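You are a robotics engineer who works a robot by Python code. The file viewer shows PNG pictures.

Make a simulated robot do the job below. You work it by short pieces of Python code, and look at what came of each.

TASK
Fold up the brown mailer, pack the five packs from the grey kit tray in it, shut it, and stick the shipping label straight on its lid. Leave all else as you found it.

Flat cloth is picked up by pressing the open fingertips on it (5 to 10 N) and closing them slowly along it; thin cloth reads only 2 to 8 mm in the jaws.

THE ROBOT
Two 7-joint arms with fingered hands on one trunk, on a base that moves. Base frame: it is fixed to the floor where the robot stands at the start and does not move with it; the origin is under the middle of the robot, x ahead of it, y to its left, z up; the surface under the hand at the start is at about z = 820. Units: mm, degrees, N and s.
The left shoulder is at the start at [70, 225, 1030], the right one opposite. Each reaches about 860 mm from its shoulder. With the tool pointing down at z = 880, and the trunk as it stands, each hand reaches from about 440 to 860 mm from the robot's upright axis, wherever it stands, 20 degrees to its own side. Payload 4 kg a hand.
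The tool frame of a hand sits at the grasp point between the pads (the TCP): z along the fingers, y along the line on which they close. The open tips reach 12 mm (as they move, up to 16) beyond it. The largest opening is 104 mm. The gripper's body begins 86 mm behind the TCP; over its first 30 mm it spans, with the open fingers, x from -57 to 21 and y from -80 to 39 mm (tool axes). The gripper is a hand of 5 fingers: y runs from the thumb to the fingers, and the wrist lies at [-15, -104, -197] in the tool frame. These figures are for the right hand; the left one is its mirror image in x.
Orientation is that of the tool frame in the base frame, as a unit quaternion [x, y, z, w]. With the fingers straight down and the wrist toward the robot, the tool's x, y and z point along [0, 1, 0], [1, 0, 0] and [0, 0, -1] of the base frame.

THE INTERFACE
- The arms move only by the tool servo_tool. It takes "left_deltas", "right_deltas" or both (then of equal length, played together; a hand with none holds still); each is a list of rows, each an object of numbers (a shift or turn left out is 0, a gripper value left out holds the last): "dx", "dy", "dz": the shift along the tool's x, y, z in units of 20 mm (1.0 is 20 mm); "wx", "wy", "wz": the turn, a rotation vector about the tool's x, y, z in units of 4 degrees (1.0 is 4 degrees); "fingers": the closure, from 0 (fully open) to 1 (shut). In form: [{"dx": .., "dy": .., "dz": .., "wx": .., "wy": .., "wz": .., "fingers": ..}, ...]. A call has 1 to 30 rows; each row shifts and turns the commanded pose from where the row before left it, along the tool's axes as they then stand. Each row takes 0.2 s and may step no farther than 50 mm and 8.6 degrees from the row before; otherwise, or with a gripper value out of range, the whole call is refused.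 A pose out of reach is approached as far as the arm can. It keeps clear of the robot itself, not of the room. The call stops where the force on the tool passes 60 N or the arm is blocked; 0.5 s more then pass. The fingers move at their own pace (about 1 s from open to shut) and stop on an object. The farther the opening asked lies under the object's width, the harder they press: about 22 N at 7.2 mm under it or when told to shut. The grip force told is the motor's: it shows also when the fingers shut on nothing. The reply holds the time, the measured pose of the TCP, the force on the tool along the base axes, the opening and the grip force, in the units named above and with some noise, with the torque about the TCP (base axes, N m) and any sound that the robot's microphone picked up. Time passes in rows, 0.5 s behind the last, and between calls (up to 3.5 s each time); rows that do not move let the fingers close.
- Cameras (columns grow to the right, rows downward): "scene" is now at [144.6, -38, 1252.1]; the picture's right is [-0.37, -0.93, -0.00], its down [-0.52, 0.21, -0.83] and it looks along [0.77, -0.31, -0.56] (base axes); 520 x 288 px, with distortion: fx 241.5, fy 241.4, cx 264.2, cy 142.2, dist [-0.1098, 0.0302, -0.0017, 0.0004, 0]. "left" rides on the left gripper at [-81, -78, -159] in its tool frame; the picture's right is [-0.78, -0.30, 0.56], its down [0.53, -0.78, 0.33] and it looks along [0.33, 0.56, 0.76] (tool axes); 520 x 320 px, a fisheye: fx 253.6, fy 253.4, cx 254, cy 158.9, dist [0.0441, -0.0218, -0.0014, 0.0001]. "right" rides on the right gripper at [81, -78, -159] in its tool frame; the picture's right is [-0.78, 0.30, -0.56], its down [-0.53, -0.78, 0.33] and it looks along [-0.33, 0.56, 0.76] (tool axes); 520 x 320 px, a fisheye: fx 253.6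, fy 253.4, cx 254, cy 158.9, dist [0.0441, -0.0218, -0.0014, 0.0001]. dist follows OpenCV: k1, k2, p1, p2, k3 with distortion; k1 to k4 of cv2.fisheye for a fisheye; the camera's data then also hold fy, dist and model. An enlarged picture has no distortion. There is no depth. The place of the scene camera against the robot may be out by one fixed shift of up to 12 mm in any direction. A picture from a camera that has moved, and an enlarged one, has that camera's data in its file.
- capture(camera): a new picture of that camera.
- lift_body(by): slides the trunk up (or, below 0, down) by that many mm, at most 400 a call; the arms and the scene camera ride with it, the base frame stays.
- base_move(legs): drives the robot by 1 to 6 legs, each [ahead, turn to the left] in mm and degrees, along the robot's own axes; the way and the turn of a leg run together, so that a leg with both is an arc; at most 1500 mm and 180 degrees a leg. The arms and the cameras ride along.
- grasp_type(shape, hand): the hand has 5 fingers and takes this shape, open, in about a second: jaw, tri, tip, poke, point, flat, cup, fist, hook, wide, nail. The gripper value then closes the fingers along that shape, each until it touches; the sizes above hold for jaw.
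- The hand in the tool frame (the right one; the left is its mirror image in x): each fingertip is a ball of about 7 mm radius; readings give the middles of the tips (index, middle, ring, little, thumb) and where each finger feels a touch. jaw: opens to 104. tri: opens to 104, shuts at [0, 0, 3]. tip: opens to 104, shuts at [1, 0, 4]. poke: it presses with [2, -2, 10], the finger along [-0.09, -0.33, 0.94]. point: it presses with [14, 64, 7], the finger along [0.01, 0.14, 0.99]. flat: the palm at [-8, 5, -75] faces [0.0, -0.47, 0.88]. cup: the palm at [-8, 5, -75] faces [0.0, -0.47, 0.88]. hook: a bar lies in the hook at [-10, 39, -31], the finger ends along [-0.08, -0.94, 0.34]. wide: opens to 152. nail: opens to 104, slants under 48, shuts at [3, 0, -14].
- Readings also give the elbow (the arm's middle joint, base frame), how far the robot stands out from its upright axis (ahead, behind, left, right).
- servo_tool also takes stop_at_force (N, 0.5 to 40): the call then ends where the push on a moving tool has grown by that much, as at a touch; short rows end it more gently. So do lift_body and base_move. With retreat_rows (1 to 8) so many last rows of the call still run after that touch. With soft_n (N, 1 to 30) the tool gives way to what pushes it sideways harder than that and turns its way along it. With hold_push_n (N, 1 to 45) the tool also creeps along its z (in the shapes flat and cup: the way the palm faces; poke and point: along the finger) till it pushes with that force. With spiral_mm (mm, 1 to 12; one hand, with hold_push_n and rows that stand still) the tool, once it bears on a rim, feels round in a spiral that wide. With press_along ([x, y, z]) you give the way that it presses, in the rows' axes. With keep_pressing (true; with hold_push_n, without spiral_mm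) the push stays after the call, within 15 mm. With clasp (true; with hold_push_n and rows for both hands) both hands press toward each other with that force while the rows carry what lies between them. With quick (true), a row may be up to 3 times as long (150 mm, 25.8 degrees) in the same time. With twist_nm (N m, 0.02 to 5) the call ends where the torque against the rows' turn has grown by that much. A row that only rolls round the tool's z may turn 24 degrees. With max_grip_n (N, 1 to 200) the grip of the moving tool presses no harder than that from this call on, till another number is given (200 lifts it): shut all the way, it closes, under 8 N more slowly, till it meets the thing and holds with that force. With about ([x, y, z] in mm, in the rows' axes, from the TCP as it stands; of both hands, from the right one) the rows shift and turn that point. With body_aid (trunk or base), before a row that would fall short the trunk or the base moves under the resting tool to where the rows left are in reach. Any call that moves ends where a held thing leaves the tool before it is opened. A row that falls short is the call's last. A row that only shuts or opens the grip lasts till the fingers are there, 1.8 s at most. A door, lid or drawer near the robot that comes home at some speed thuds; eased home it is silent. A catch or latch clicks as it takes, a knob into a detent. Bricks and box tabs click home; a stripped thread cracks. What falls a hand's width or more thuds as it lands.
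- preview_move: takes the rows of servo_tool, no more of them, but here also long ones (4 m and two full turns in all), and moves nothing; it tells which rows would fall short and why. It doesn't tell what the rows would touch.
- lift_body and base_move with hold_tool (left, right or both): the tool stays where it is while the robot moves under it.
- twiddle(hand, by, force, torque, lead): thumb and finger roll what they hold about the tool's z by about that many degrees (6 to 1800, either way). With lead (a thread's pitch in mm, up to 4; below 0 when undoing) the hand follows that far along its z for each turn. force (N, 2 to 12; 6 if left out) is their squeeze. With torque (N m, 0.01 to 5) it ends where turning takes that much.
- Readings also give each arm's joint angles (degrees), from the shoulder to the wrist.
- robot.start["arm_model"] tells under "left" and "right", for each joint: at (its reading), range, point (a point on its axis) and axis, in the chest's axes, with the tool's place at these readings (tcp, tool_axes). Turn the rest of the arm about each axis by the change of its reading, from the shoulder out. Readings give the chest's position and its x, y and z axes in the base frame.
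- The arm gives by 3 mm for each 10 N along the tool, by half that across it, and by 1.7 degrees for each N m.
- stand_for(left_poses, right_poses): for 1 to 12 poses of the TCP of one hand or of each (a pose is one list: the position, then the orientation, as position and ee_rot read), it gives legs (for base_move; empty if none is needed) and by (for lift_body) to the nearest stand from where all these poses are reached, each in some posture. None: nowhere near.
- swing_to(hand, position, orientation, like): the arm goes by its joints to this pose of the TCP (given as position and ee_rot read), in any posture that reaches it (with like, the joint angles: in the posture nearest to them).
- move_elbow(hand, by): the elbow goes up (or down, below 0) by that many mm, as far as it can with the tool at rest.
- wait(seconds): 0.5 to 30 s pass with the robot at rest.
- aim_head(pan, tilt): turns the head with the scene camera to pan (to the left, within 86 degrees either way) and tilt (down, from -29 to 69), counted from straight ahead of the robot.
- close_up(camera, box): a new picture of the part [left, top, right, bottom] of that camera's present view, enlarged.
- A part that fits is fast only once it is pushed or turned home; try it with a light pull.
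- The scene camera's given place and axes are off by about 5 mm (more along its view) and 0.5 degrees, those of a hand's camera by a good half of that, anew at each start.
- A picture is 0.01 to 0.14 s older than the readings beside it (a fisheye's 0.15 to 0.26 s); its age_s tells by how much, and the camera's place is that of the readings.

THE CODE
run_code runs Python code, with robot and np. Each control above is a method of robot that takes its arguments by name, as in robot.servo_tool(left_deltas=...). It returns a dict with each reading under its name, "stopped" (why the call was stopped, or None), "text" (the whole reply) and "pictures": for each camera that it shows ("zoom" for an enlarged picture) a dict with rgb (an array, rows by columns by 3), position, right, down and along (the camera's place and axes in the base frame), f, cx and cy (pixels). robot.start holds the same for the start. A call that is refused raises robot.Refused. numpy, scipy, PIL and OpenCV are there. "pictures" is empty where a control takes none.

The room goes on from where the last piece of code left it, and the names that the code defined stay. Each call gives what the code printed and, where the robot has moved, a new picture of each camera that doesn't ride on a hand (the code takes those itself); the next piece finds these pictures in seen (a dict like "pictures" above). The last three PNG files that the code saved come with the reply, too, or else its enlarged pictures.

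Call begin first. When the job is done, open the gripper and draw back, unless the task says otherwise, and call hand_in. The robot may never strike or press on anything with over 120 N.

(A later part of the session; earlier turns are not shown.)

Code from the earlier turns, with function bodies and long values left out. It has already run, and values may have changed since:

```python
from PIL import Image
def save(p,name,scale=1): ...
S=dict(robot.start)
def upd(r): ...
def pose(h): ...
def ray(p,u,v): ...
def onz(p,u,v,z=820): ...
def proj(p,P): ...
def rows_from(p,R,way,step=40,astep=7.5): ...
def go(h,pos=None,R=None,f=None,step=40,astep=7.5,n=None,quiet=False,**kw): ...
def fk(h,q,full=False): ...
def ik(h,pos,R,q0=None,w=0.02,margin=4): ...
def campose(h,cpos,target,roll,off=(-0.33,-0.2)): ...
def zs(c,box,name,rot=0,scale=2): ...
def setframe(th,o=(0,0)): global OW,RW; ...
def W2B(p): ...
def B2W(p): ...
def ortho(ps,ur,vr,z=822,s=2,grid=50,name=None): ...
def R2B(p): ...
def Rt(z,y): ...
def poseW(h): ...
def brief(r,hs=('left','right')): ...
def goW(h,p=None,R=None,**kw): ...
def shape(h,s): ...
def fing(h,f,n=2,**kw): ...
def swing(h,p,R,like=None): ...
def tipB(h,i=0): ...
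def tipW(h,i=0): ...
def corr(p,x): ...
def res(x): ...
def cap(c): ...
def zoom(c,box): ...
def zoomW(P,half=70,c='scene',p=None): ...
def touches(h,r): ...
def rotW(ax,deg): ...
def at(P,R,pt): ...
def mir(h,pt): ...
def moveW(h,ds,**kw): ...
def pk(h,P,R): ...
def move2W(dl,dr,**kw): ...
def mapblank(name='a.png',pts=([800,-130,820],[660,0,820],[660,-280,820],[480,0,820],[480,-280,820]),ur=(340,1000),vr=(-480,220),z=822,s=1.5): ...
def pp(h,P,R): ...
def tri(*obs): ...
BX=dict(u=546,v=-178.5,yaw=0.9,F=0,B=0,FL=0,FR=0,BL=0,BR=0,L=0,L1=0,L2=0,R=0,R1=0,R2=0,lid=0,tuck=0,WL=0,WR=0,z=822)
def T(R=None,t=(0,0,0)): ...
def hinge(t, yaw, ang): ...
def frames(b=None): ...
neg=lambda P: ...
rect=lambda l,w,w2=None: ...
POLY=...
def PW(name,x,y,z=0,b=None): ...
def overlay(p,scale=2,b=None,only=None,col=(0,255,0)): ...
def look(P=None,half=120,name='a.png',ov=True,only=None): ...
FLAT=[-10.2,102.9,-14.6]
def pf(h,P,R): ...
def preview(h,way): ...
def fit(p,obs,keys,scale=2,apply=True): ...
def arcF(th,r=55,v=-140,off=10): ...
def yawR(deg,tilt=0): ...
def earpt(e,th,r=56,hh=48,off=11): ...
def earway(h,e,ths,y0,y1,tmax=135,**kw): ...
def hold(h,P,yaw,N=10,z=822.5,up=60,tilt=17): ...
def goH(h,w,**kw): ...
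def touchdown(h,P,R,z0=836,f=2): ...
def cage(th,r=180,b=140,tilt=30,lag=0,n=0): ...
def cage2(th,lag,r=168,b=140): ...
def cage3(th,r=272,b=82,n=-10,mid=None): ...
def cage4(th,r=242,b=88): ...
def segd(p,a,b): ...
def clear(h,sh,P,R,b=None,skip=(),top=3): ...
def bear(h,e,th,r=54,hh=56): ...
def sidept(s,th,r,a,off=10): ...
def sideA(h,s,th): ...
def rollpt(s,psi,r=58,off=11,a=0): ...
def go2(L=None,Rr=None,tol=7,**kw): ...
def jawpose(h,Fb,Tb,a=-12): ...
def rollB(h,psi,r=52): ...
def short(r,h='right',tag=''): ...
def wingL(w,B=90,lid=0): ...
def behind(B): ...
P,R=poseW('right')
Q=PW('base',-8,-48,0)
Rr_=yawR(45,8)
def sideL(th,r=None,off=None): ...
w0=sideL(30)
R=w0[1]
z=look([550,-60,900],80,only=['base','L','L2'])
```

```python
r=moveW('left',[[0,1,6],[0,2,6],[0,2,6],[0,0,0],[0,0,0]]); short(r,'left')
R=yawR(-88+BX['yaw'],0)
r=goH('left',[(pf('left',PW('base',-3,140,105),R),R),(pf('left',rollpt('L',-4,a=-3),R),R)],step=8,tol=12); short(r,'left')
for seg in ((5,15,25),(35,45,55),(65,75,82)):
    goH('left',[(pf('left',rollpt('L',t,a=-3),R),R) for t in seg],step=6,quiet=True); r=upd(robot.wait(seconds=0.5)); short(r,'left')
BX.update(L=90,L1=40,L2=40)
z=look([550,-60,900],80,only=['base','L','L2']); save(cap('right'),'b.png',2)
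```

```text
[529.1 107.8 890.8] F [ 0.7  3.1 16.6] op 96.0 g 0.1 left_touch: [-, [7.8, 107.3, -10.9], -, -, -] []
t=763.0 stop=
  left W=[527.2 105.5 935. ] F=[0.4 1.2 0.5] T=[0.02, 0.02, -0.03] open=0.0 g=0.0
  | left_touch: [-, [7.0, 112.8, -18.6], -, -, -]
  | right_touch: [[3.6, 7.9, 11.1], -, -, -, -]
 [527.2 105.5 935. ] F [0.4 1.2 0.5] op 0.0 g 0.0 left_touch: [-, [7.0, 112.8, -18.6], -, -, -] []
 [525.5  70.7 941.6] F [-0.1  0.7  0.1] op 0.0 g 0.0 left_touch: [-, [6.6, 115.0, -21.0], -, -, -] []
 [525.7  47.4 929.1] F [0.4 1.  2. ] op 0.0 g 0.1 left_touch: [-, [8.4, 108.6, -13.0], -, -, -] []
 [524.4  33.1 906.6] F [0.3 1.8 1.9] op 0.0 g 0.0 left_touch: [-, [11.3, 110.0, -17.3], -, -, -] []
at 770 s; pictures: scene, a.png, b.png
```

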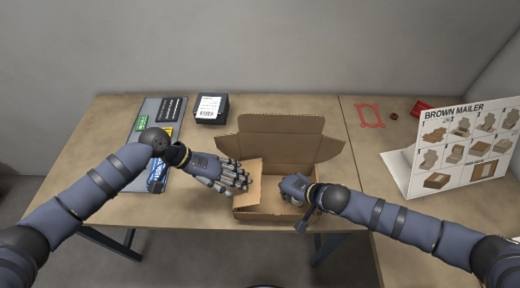

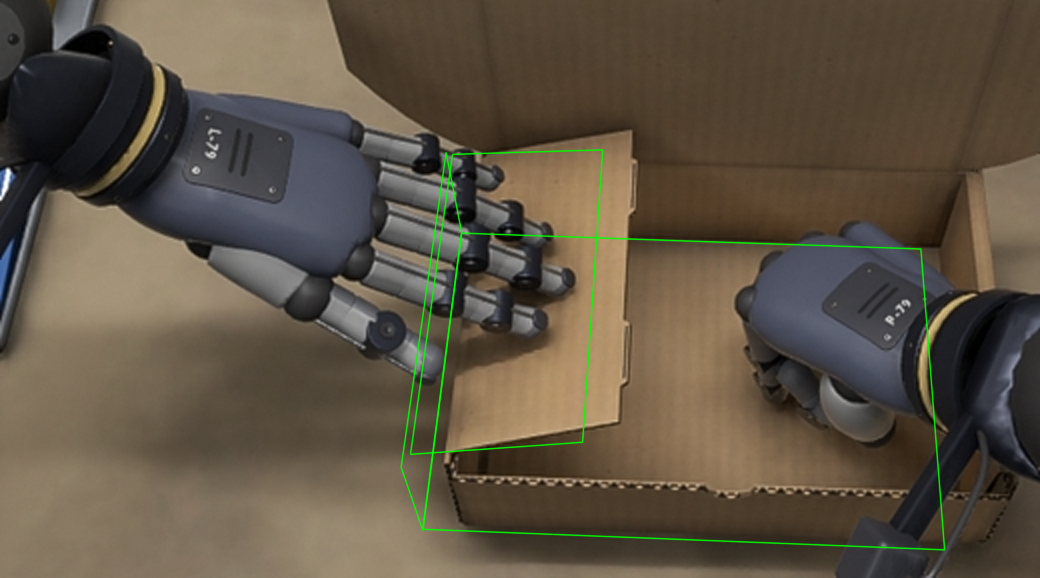

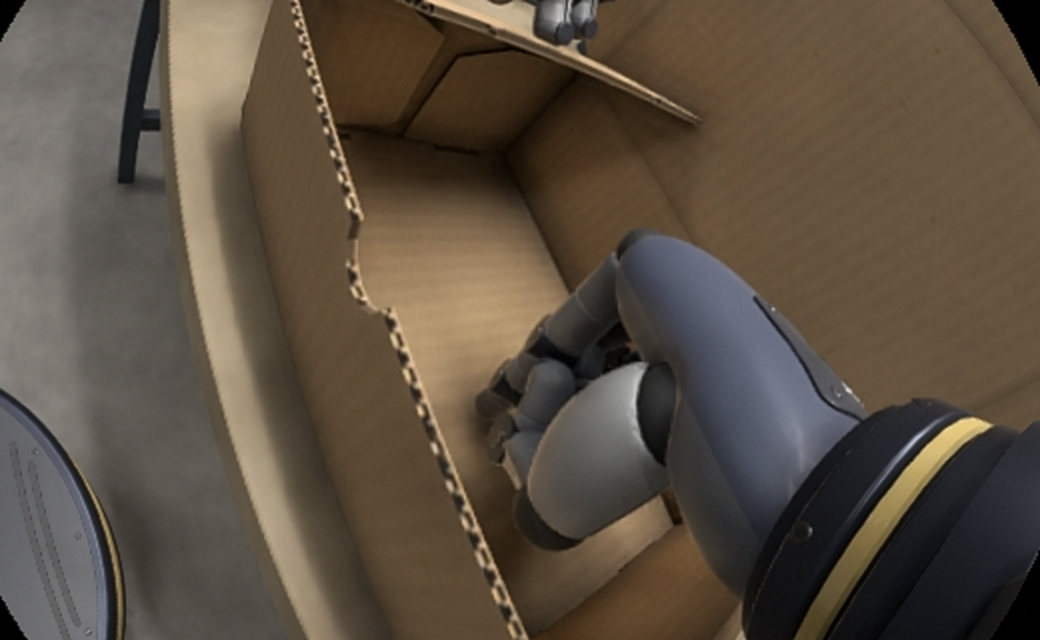

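```python
fit(z,[('F',0,-120.5,463,521),('F',78,-120.5,452,478),('F',78,120.5,1012,492),('R2',0,77,963,172),('L2',76,74,619,422),('L2',76,-74,632,131),('F',78,0,730,487),('lid',0,0,718,163)],['u','v','yaw','F','L2'])
goH('left',[(pf('left',rollpt('L',t,a=-3),R),R) for t in (85,60,40,20)]+[(pf('left',PW('base',-3,160,145),R),R),(pf('left',PW('base',-3,250,150),R),R)],step=12)
shape('left','jaw'); fing('left',0.41,max_grip_n=12)
BX.update(L=68,L1=20,L2=25)
z=look([550,-90,900],100)
```

```text
{'u': 541.2, 'v': -152.6, 'yaw': -0.8, 'F': 85.1, 'L2': 30.7} res [ 4.7  4.5 -2.8  0.2 -3.6  1.2  0.1 -4.6 -1.3  2.6 -2.1  0.1 -2.1 -1.3  8.4 -4. ]
t=775.3 stop=
  left W=[531.9 199.4 956.4] F=[ 0.1 -0.1  0.7] T=[0.03, 0.02, 0.01] open=0.0 g=0.1
  | right_touch: [[3.3, 7.3, 11.5], -, -, -, -]
at 778 s; pictures: scene, a.png
```

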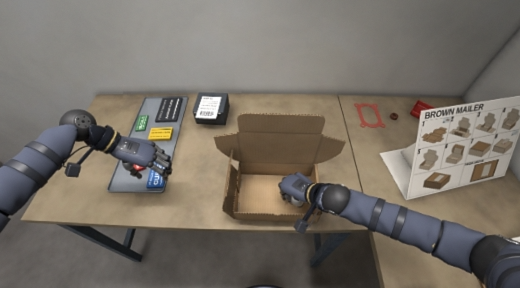

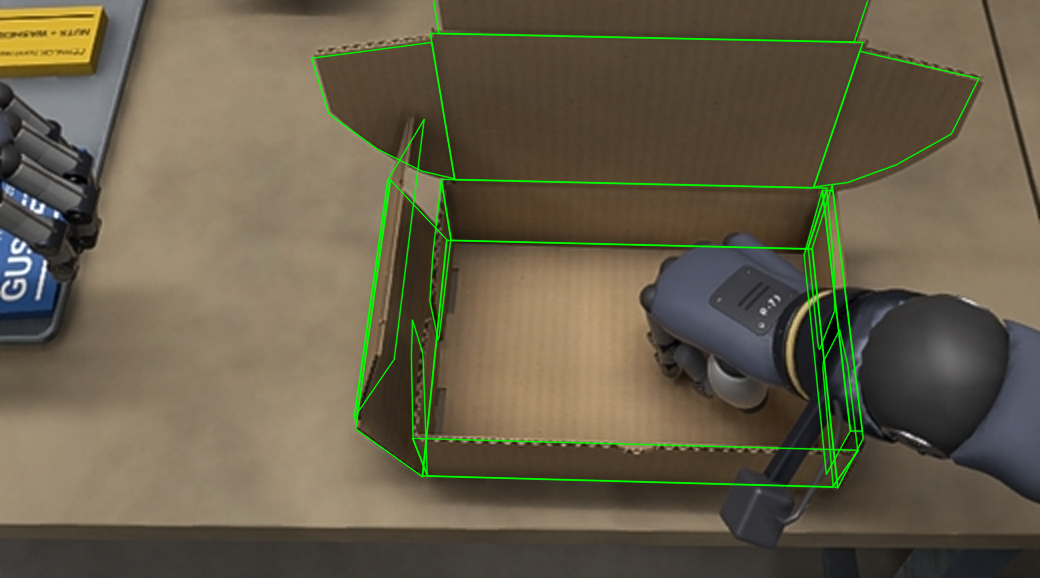

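```python
def rollB(h,psi,r=52,a=6):
    t=np.radians(psi); b0=np.interp(psi,[90,180],[120.5,117.5]); off=10; r=np.interp(psi,[110,170],[52,58])
    Fb=np.array([b0-r*np.sin(t)+off*np.cos(t),79+r*np.cos(t)+off*np.sin(t)])
    if psi<=85: Tb=Fb+[72,-24]
    else: Tb=np.array([np.interp(psi,[85,110],[141,134]),np.interp(psi,[85,105,120,150,180],[69,58,50,32,21])])
    return jawpose(h,Fb,Tb,a=a)
w0=jawpose('left',np.array([178,118.]),np.array([250,94.]),a=6)
goH('left',[w0],step=20,quiet=True)
for seg in ((30,45,60,75),(85,95,105),(112,120,130,140)):
    r=goH('left',[rollB('left',t) for t in seg],step=5,n=2,quiet=True); short(r,'left')
BX.update(L=90,L1=70,L2=70)
z=look([550,-60,890],70,only=['base','L','L2']); save(cap('right'),'b.png',2)
```

```text
[549.  -42.3 915.4] F [0.4 1.1 1.2] op 61.2 g 0.0 left_touch: [-, [8.7, 36.2, 12.1], -, -, -] []
 [547.6 -53.7 892. ] F [-0.1  0.3  1.9] op 56.3 g 0.0 left_touch: [-, [13.1, 33.5, 11.7], -, -, -] []
 [549.5 -47.1 866.4] F [-0.1 -1.   2.6] op 44.4 g 0.0 left_touch: [[-5.5, 24.9, 7.1], [10.8, 24.9, 7.0], -, -, -] []
at 790 s; pictures: scene, a.png, b.png
```

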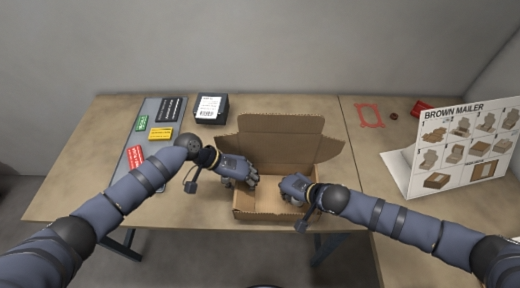

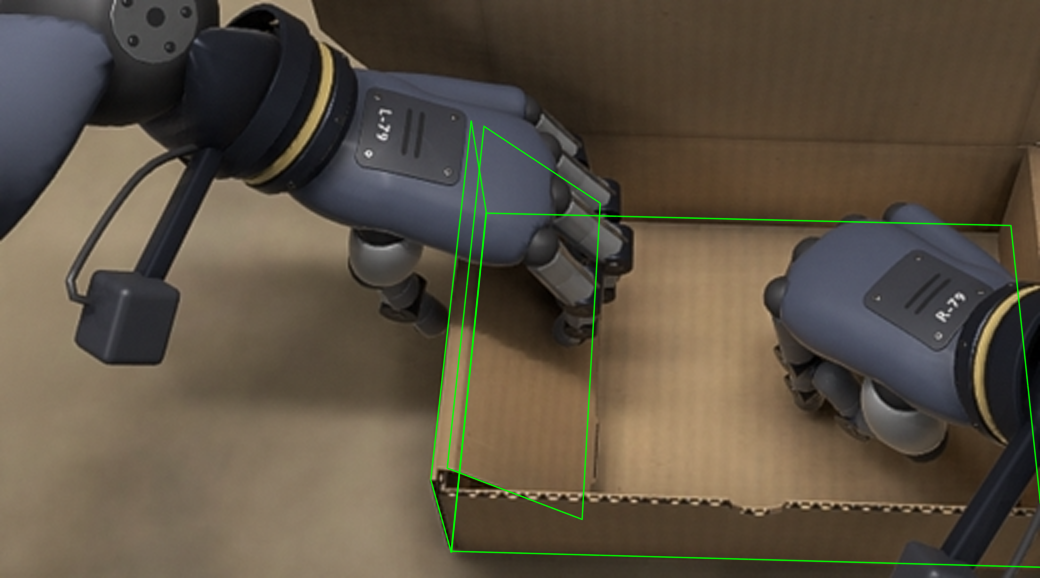

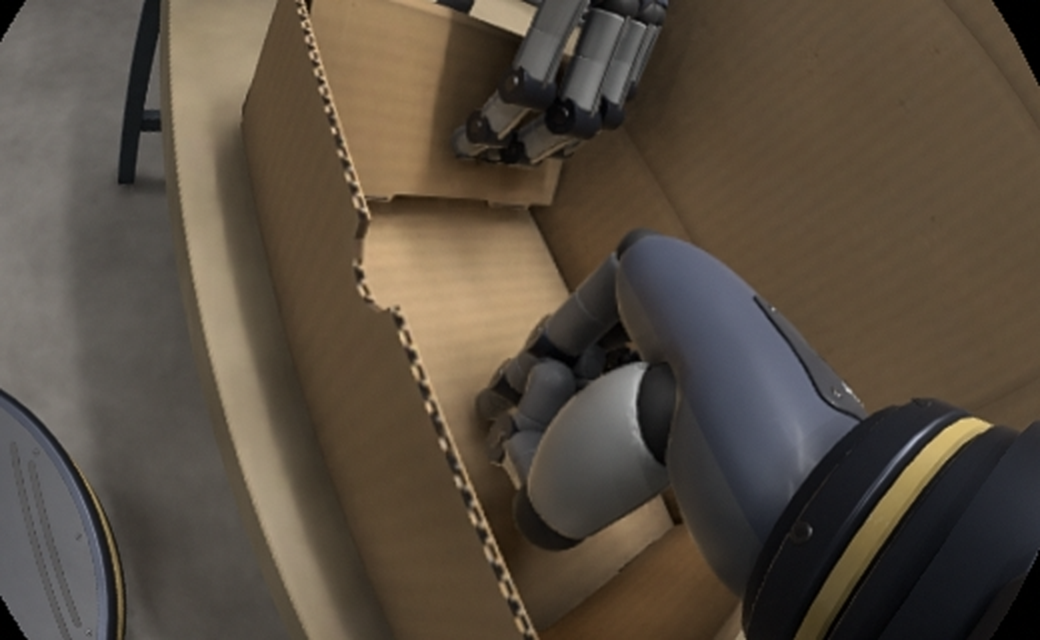

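```python
for seg in ((150,158),(165,172),(180,)):
    r=goH('left',[rollB('left',t) for t in seg],step=3,n=2,quiet=True); short(r,'left')
r=fing('left',1.0,n=5,max_grip_n=13); short(r,'left')
F=RW.inv().apply(r['left_mean force'])
if abs(F[1])>2 or abs(F[2])>2:
    r=moveW('left',[[0,F[1]*0.3,F[2]*0.3]]+[[0,0,0]]*3); short(r,'left')
zs('right',[130,0,330,130],'b.png')
P,R=poseW('right'); r=moveW('right',[[0,0,10]]*2+[[-3,0,25]]*4)
shape('right','point')
z=look([520,-50,880],60,ov=False)
```

```text
[547.3 -39.6 854.4] F [-0.4 -1.3  3.6] op 28.8 g 2.6 left_touch: [[-5.3, 15.6, 5.4], [11.4, 16.4, 5.6], -, -, [-1.1, -10.9, 2.2]] []
 [548.7 -40.7 852.1] F [-2.3 -4.4  6.3] op 27.1 g 12.1 left_touch: [[-6.9, 15.8, 4.7], [10.2, 15.8, 5.0], [28.3, 15.1, 3.2], -, [-0.7, -11.0, 1.4]] []
 [549.  -33.3 851.6] F [-2.3 -9.6 14.5] op 25.9 g 11.8 left_touch: [[-6.2, 16.9, 4.6], [11.0, 16.1, 4.5], [27.6, 16.5, 1.9], [43.2, 12.2, -9.4], [0.5, -9.3, 2.0]] []
 [548.8 -33.2 851.4] F [-3.1 -9.8 14.2] op 26.7 g 12.9 left_touch: [[-5.5, 17.2, 4.5], [10.9, 16.8, 4.9], [28.3, 15.9, 2.2], [42.7, 12.5, -9.6], [-0.7, -9.5, 2.7]] []
 [548.7 -33.4 851.8] F [-2.6 -7.9  8.3] op 26.8 g 13.0 left_touch: [[-5.5, 16.1, 4.1], [10.3, 16.9, 5.4], [28.3, 16.0, 1.8], [43.0, 12.7, -10.3], [0.5, -8.8, 1.7]] []
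at 801 s; pictures: scene, b.png, a.png
```

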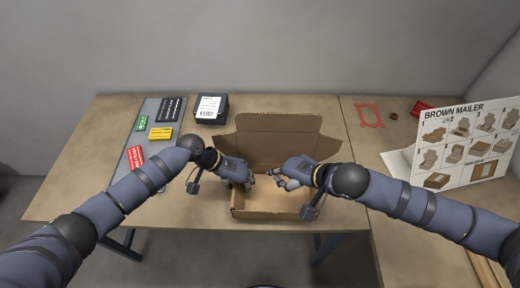

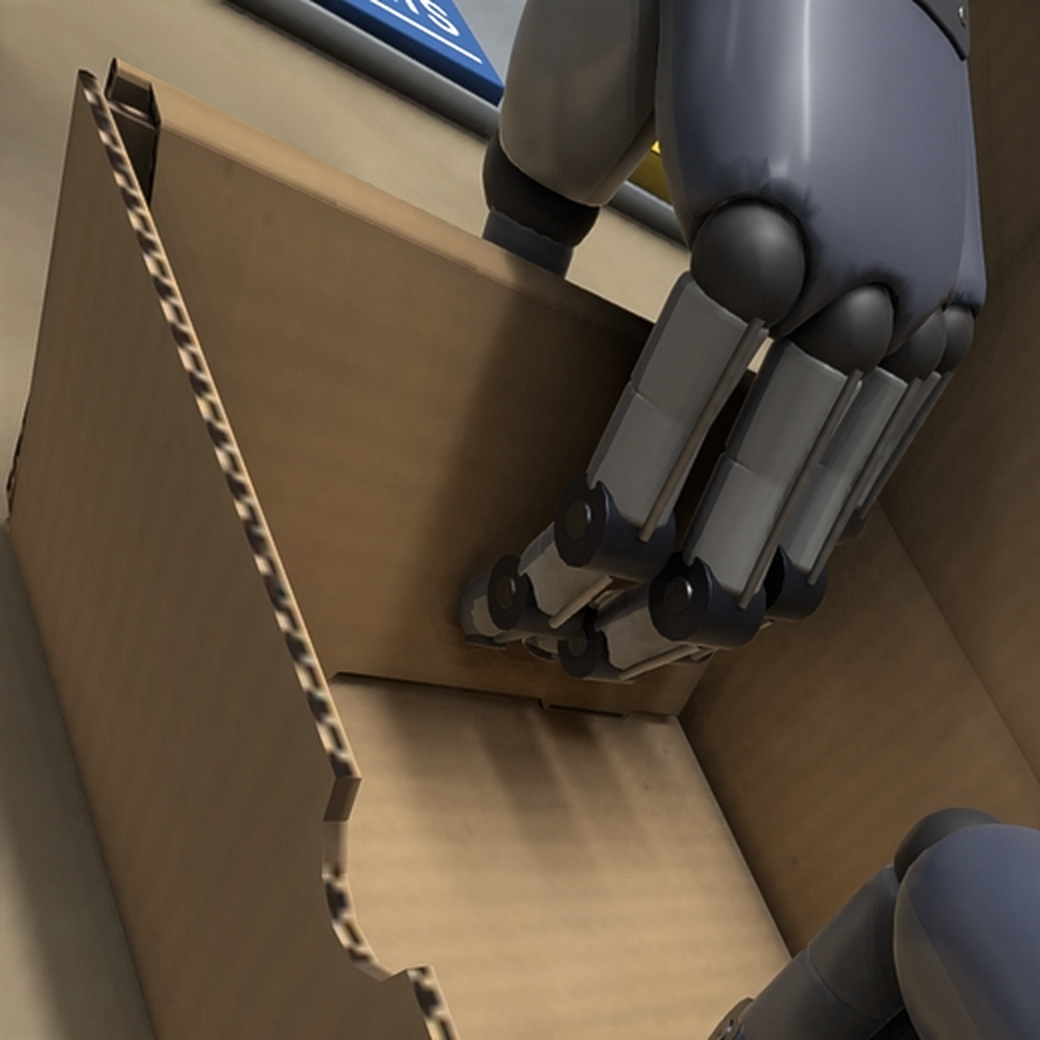

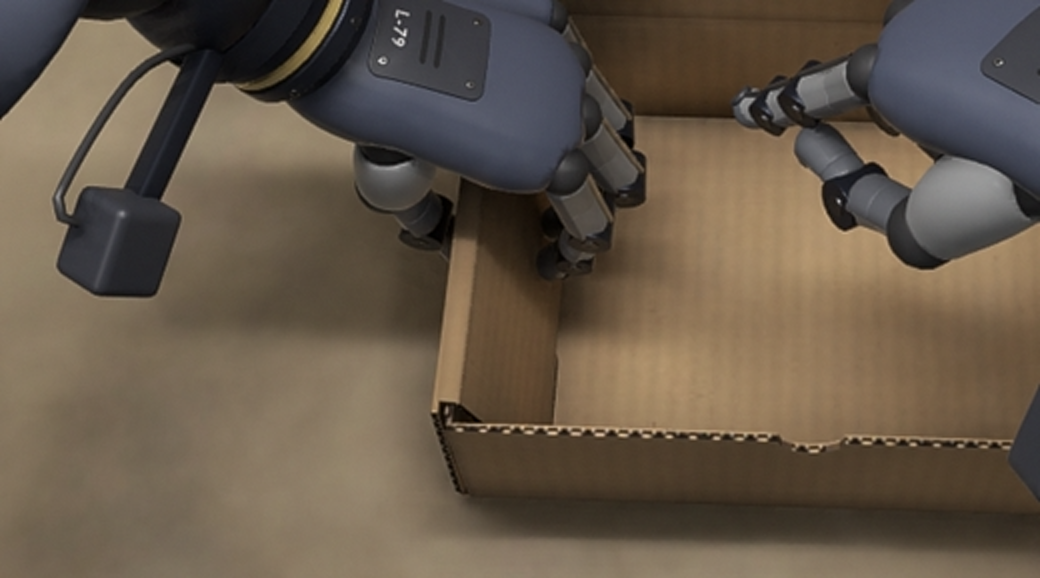

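```python
r=upd(robot.wait(seconds=0.6)); short(r,'left')
F=RW.inv().apply(r['left_mean force'])
r=moveW('left',[[0,F[1]*0.3,F[2]*0.4]]+[[0,0,0]]*3); short(r,'left')
r=fing('left',0.7,n=3); short(r,'left')
r=fing('left',1.0,n=6,max_grip_n=22); short(r,'left')
r=moveW('left',[[0,0.5,1]]*2+[[0,0,0]]*3); short(r,'left')
z=look([520,-50,880],50,ov=False); zs('left',[180,40,380,240],'b.png')
```

```text
[551.4 -33.4 850.9] F [-2.6 -3.   9.9] op 25.8 g 13.3 left_touch: [[-5.8, 15.0, 4.9], [11.1, 15.3, 4.6], [27.2, 13.9, 1.2], -, [-0.7, -9.9, 1.6]] []
 [549.9 -33.  851.4] F [-0.3 -1.6  4.6] op 24.8 g 13.5 left_touch: [[-5.8, 14.2, 5.2], [11.4, 14.5, 5.3], [27.3, 14.7, 1.9], -, [-0.4, -10.2, 1.5]] []
 [550.6 -33.6 853.3] F [-0.1 -0.6  0.8] op 29.1 g 0.1 left_touch: [[-5.3, 17.0, 7.0], -, -, -, [-0.4, -13.1, 3.3]] []
 [550.7 -34.  851.5] F [ 0.1 -0.1  0.2] op 21.4 g 22.4 left_touch: [[-6.8, 12.1, 3.9], [10.8, 11.8, 4.1], [27.5, 11.0, 0.6], -, [-0.7, -9.1, 1.0]] []
 [549.2 -31.3 852.6] F [ 0.   0.1 -0. ] op 18.5 g 22.5 left_touch: [[-7.2, 11.1, 5.0], [11.2, 10.7, 3.8], [26.8, 8.6, -0.9], -, [-0.5, -7.9, 1.1]] []
at 809 s; pictures: scene, a.png, b.png
```

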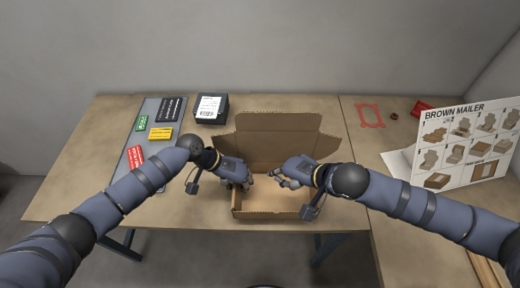

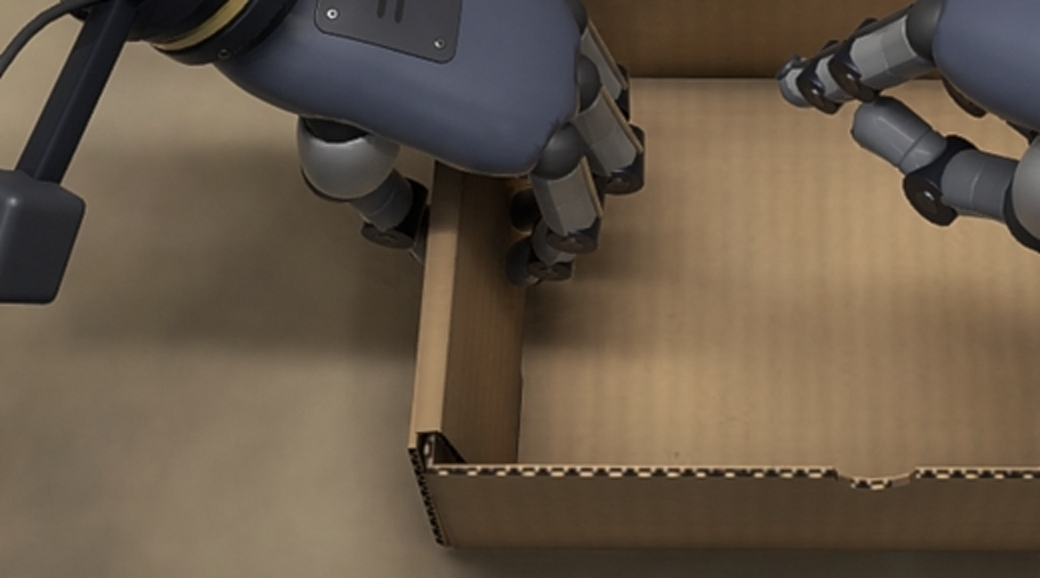

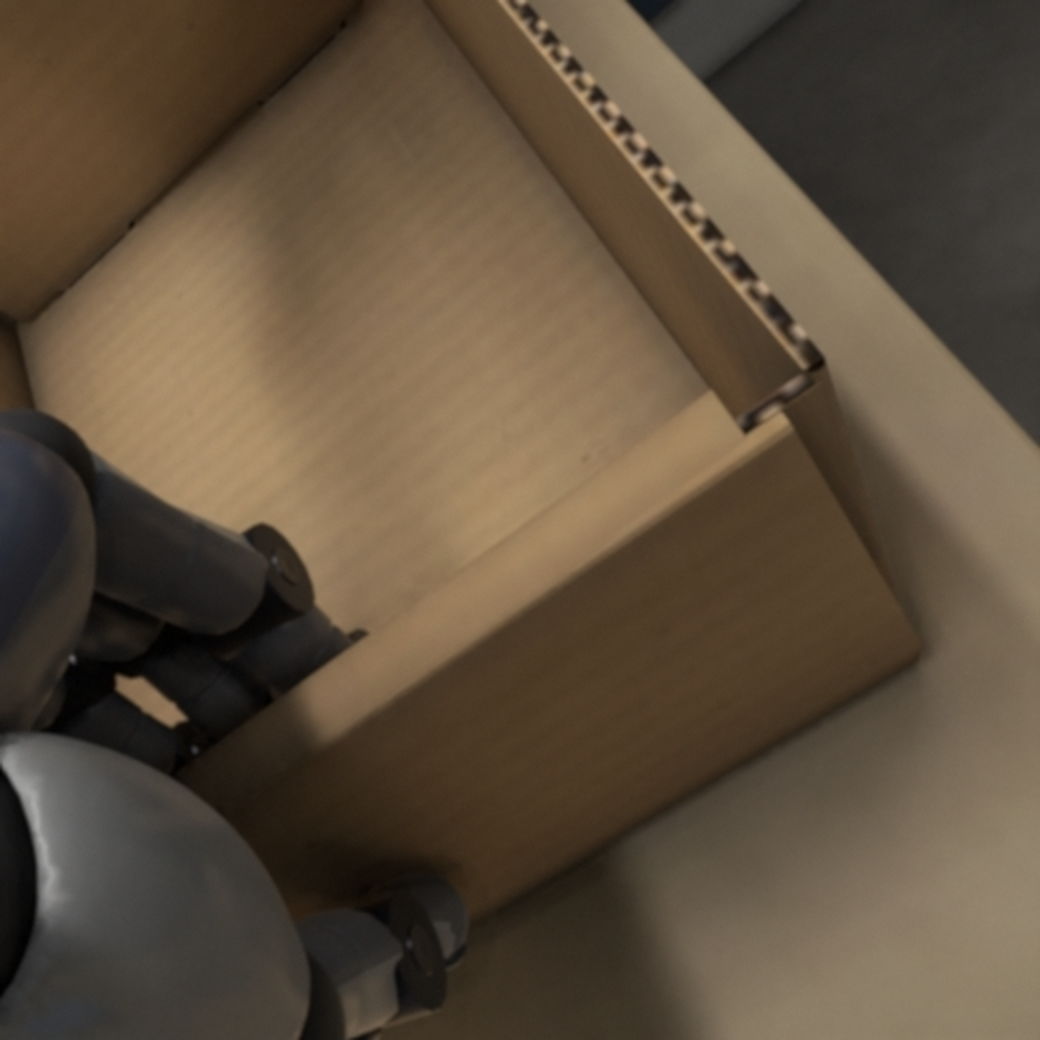

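```python
r=upd(robot.wait(seconds=3)); short(r,'left')
pr=cap('right'); save(pr,'a.png',2)
c=proj(pr,W2B(PW('base',-25,112,35)))[0]; print(c)
x,y=np.clip(c[0],65,455),np.clip(c[1],65,255)
zs('right',[x-65,y-65,x+65,y+65],'b.png')
```

```text
[549.  -31.3 852.4] F [0.1 0.3 0. ] op 13.1 g 22.5 left_touch: [[-5.0, 6.0, 2.2], [10.9, 5.7, 2.1], [26.1, 5.2, -1.1], [41.7, 6.1, -12.2], [0.3, -1.8, 0.9]] []
[160.  115.6]
at 812 s; pictures: scene, a.png, b.png
```

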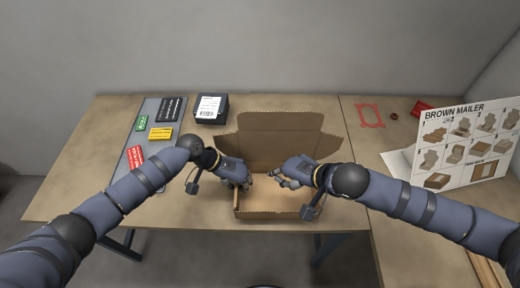

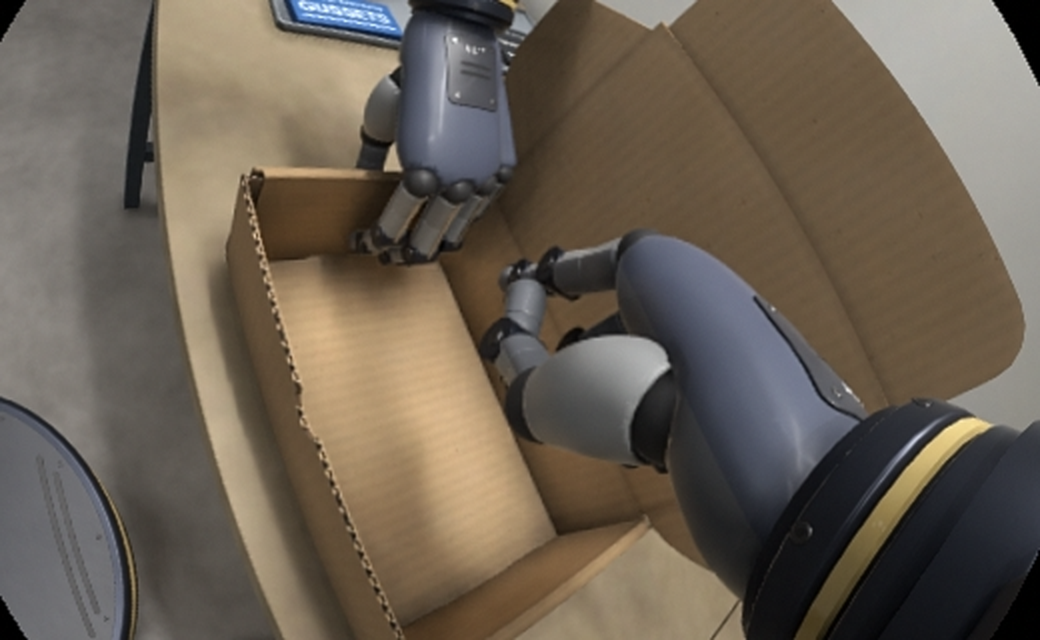

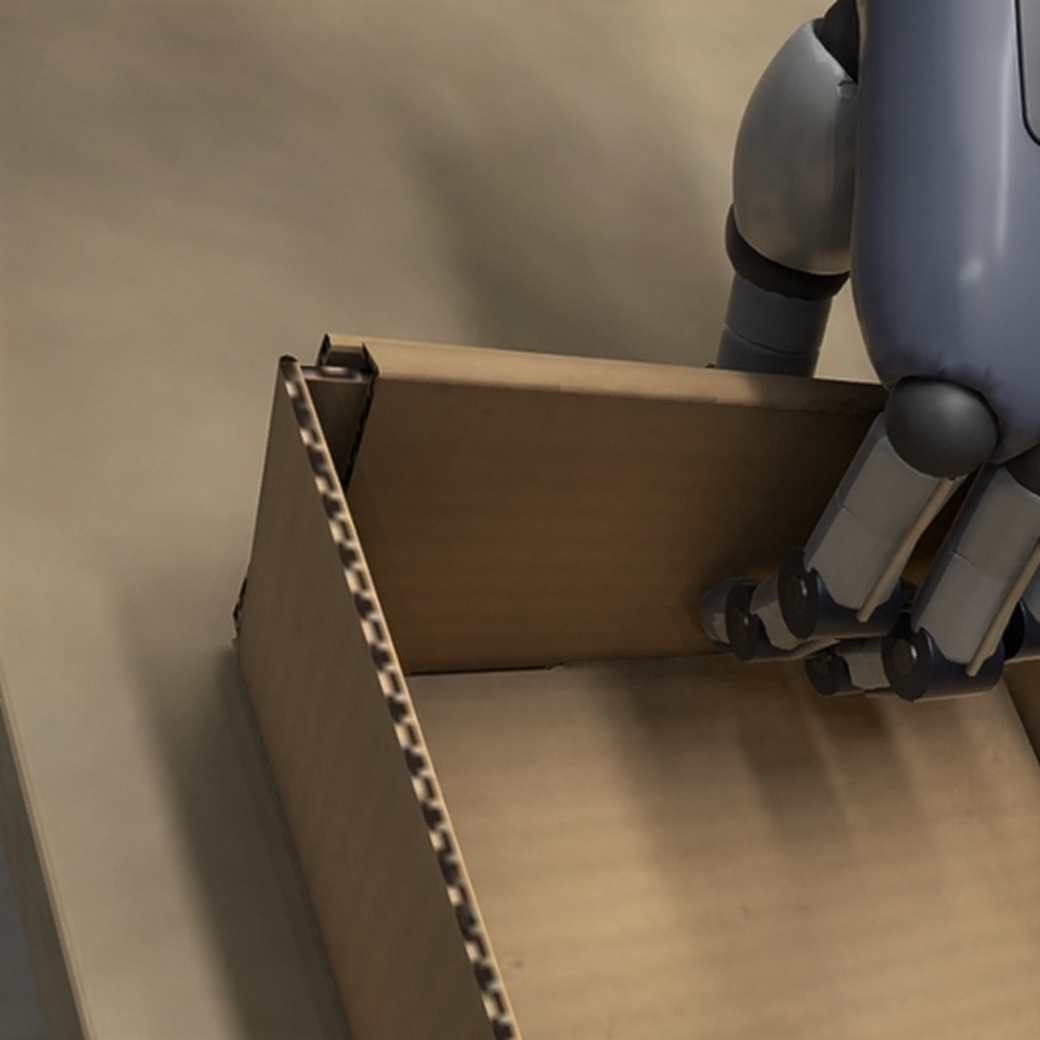

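```python
r=fing('left',0.83,n=2); short(r,'left')
r=moveW('left',[[0,0,-3]]*3+[[0,0,0]]); short(r,'left')
r=fing('left',1.0,n=8,max_grip_n=22); short(r,'left')
r=upd(robot.wait(seconds=2)); short(r,'left')
r=fing('left',1.0,n=3,max_grip_n=14); short(r,'left')
z=look([520,-50,880],50,ov=False); zs('right',[x-65,y-65,x+65,y+65],'b.png')
```

```text
[549.1 -31.4 852.7] F [ 0.1  0.2 -0.1] op 15.0 g 0.0 None ['heard: click, click']
 [551.2 -30.1 842.9] F [ 0.3  0.4 -0.9] op 16.4 g 0.0 None []
 [551.2 -30.4 843.1] F [0.1 0.1 0. ] op 2.8 g 21.8 left_touch: [[-0.5, 6.4, 3.6], [8.6, 4.8, 3.2], [26.3, -0.8, 0.5], -, [0.2, -5.6, 2.4]] []
 [551.3 -30.4 843.3] F [ 0.  -0.2 -0. ] op 1.6 g 21.8 left_touch: [[-10.3, 4.1, 3.9], [10.1, 2.4, 3.1], [26.5, 0.3, -0.2], -, [-1.7, -6.0, 2.8]] []
 [550.8 -30.4 843.3] F [-0.2 -0.3  0.6] op 2.5 g 14.0 left_touch: [[-5.2, 4.4, 4.5], [11.5, 2.0, 3.3], [27.6, 1.6, 0.3], [41.7, -0.3, -12.0], [1.5, -6.5, 3.1]] []
at 820 s; pictures: scene, a.png, b.png
```

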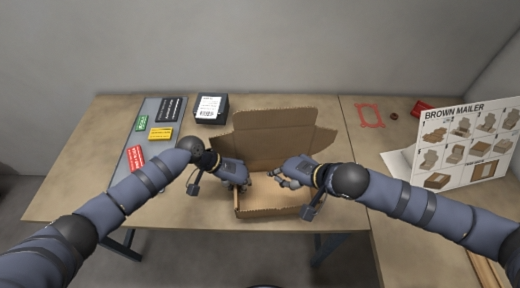

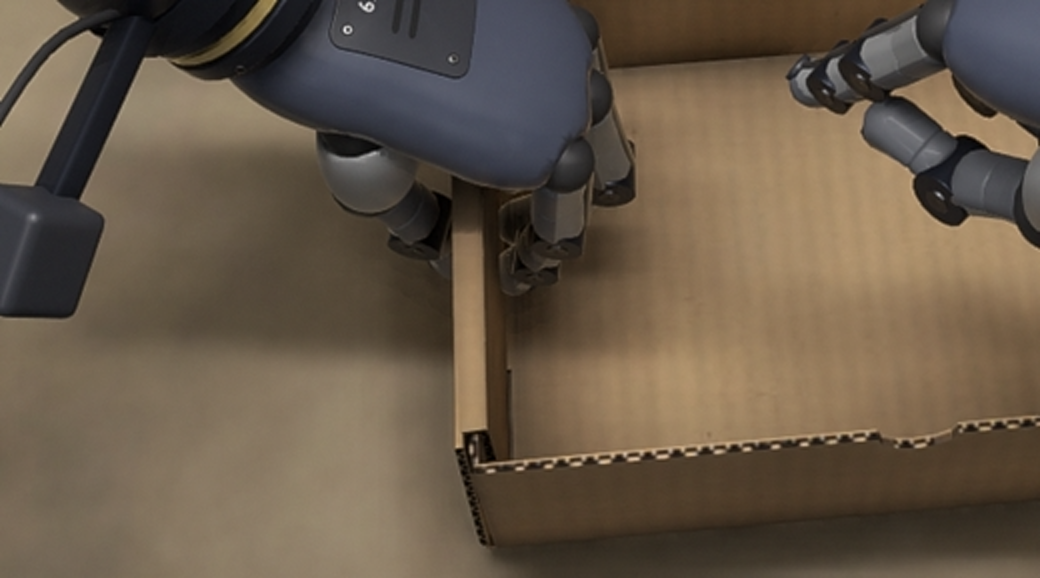

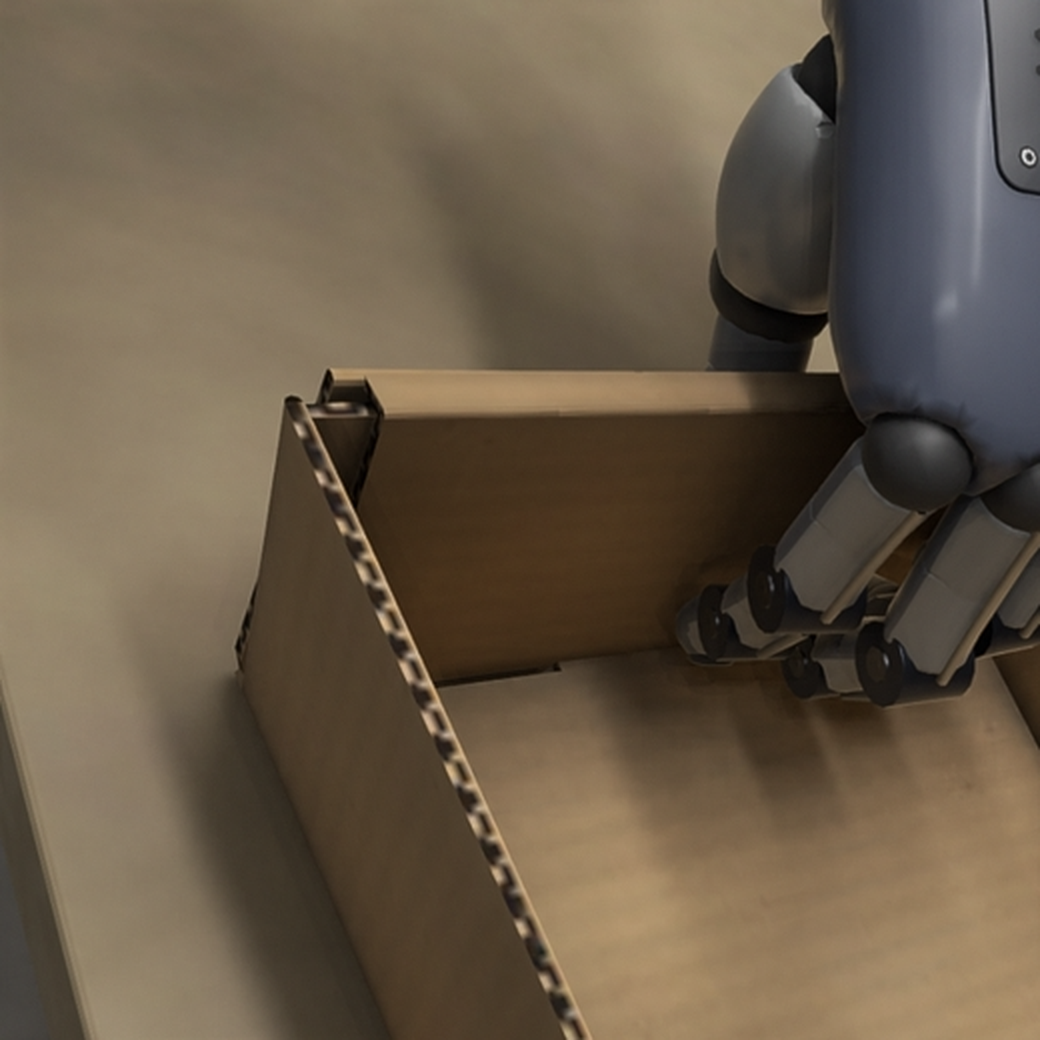

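```python
print(BX)
print(poseW('left'), poseW('right'))
```

```text
{'u': 541.2, 'v': -152.6, 'yaw': -0.8, 'F': 85.1, 'B': 90.6, 'FL': 82.8, 'FR': 90, 'BL': 88.9, 'BR': 90, 'L': 90, 'L1': 70, 'L2': 70, 'R': 90, 'R1': 90, 'R2': 90, 'lid': 2.9, 'tuck': 0, 'WL': -4.6, 'WR': -1.2, 'z': 822}
(array([550.8, -30.4, 843.3]), Rotation.from_matrix(array([[ 1., -0.,  0.],
                            [-0., -1.,  0.],
                            [ 0., -0., -1.]]))) (array([ 516.7, -181.5,  944.3]), Rotation.from_matrix(array([[-0.7,  0.7,  0.1],
                            [ 0.7,  0.7,  0.1],
                            [ 0. ,  0.1, -1. ]])))
at 820 s; pictures: none, as the robot has not moved
```

```python
r=fing('left',0.7,2); short(r,'left')
r=moveW('left',[[0,0,20]]*5); short(r,'left')
BX.update(L1=90,L2=90,FL=90,BL=90,yaw=5)
z=look(half=130,name='a.png',ov=False)
Image.fromarray(overlay(z,2)).save('b.png')
```

```text
[551.1 -30.4 843.1] F [-0.2  0.   0.5] op 27.9 g 0.1 None []
 [550.  -31.1 943.7] F [ 0.4 -0.5  0.3] op 27.9 g 0.1 None []
at 823 s; pictures: scene, a.png, b.png
```

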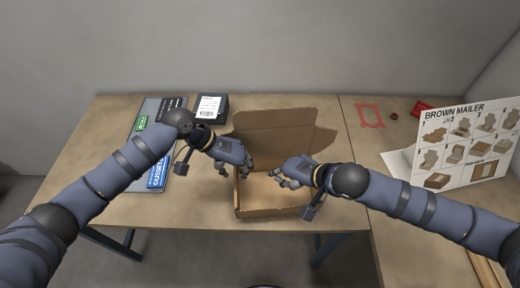

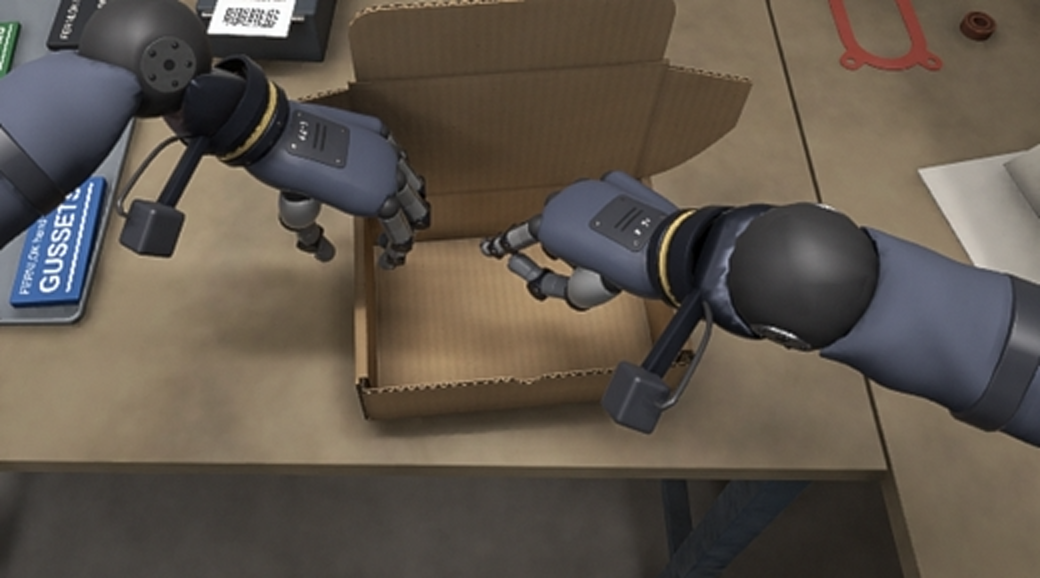

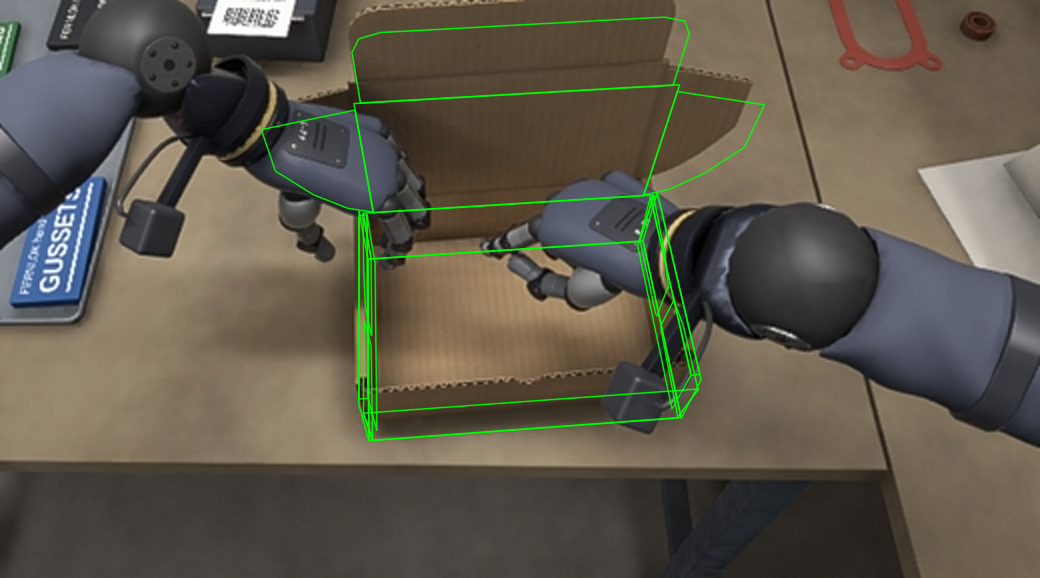

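```python
PL,RL=poseW('left'); PR,RR=poseW('right')
r=go2([([500,0,1000],RL),([400,130,1020],yawR(-45))],[([480,-230,1000],RR),([400,-330,1020],yawR(30))],step=40)
for h in ('left','right'): print(h,S[h+'_joint angles'],B2W(S[h+'_elbow']))
BX.update(u=558)
z=look(half=130,name='a.png',ov=False)
Image.fromarray(overlay(z,2)).save('b.png')
```

```text
t=826.1 stop=
  left W=[ 416.2  112.6 1018.2] F=[-0.3 -0.1 -0.1] T=[0.0, -0.01, -0.02] open=27.9 g=0.0
  right W=[ 419.5 -308.2 1013.3] F=[-0.5 -0.5  0.3] T=[-0.0, 0.01, -0.01] open=0.0 g=0.0
  | right hand out of reach, approached as far as the arm can: row 9 (row 9: joint 4 at its end (1 is at the shoulder); short by 10.0 mm and 1.0 degrees)
t=826.1 stop=
  left W=[ 416.2  112.6 1018.2] F=[-0.3 -0.1 -0.1] T=[0.0, -0.01, -0.02] open=27.9 g=0.0
  right W=[ 419.5 -308.2 1013.3] F=[-0.5 -0.5  0.3] T=[-0.0, 0.01, -0.01] open=0.0 g=0.0
  | right hand out of reach, approached as far as the arm can: row 9 (row 9: joint 4 at its end (1 is at the shoulder); short by 10.0 mm and 1.0 degrees)
Traceback (most recent call last):
  File "code116", line 2, in <module>
    r=go2([([500,0,1000],RL),([400,130,1020],yawR(-45))],[([480,-230,1000],RR),([400,-330,1020],yawR(30))],step=40)
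  File "code80", line 10, in go2
    brief(r); raise RuntimeError('%s move fell short by %.1f mm'%(h,e))
              ^^^^^^^^^^^^^^^^^^^^^^^^^^^^^^^^^^^^^^^^^^^^^^^^^^^^^^^^^
RuntimeError: left move fell short by 23.8 mm
at 826 s; pictures: scene
```

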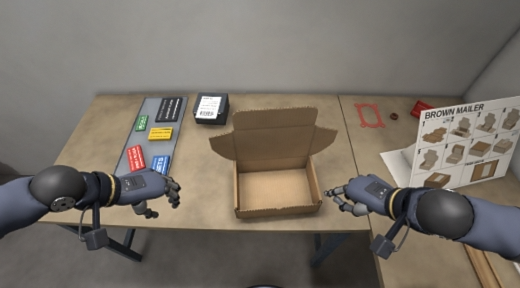

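```python
for h in ('left','right'): print(h,S[h+'_joint angles'],B2W(S[h+'_elbow']))
BX.update(u=558)
z=look(half=100,name='a.png',ov=False)
Image.fromarray(overlay(z,2)).save('b.png')
print({k:v for k,v in POLY.items()})
```

```text
left [-0.2, 80.3, -28.2, 136.1, 63.4, -41.7, -1.1] [ 159.6  429.  1287.2]
right [21.2, 73.8, -56.9, 143.8, 26.9, -52.7, 44.5] [ 205.1 -659.8 1256.8]
{'base': [(-80.5, -123.5), (80.5, -123.5), (80.5, 123.5), (-80.5, 123.5)], 'F': [(0, -120.5), (78, -120.5), (78, 120.5), (0, 120.5)], 'B': [(0, -120.5), (77.5, -120.5), (77.5, 120.5), (0, 120.5)], 'FL': [(0, 2), (72, 2), (75, 5), (75, 60), (50, 72), (0, 76)], 'FR': [(0, -2), (72, -2), (75, -5), (75, -60), (50, -72), (0, -76)], 'BL': [(0, -2), (72, -2), (75, -5), (75, -60), (50, -72), (0, -76)], 'BR': [(0, 2), (72, 2), (75, 5), (75, 60), (50, 72), (0, 76)], 'L': [(0, -81), (79, -81), (79, 81), (0, 81)], 'R': [(0, -81), (79, -81), (79, 81), (0, 81)], 'L1': [(0, -77), (6.5, -77), (6.5, 77), (0, 77)], 'R1': [(0, -77), (6.5, -77), (6.5, 77), (0, 77)], 'L2': [(0, -77), (76, -74), (76, 74), (0, 77)], 'R2': [(0, -77), (76, -74), (76, 74), (0, 77)], 'lid': [(0, -112), (155, -112), (155, 112), (0, 112)], 'tuck': [(0, -107.5), (55, -107.5), (68, -102), (73, -88), (73, 88), (68, 102), (55, 107.5), (0, 107.5)], 'WL': [(0, -1), (20, -7), (45, -29), (69, -65), (69, -122), (0, -147)], 'WR': [(0, 1), (20, 7), (45, 29), (69, 65), (69, 122), (0, 147)]}
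at 826 s; pictures: a.png, b.png
```

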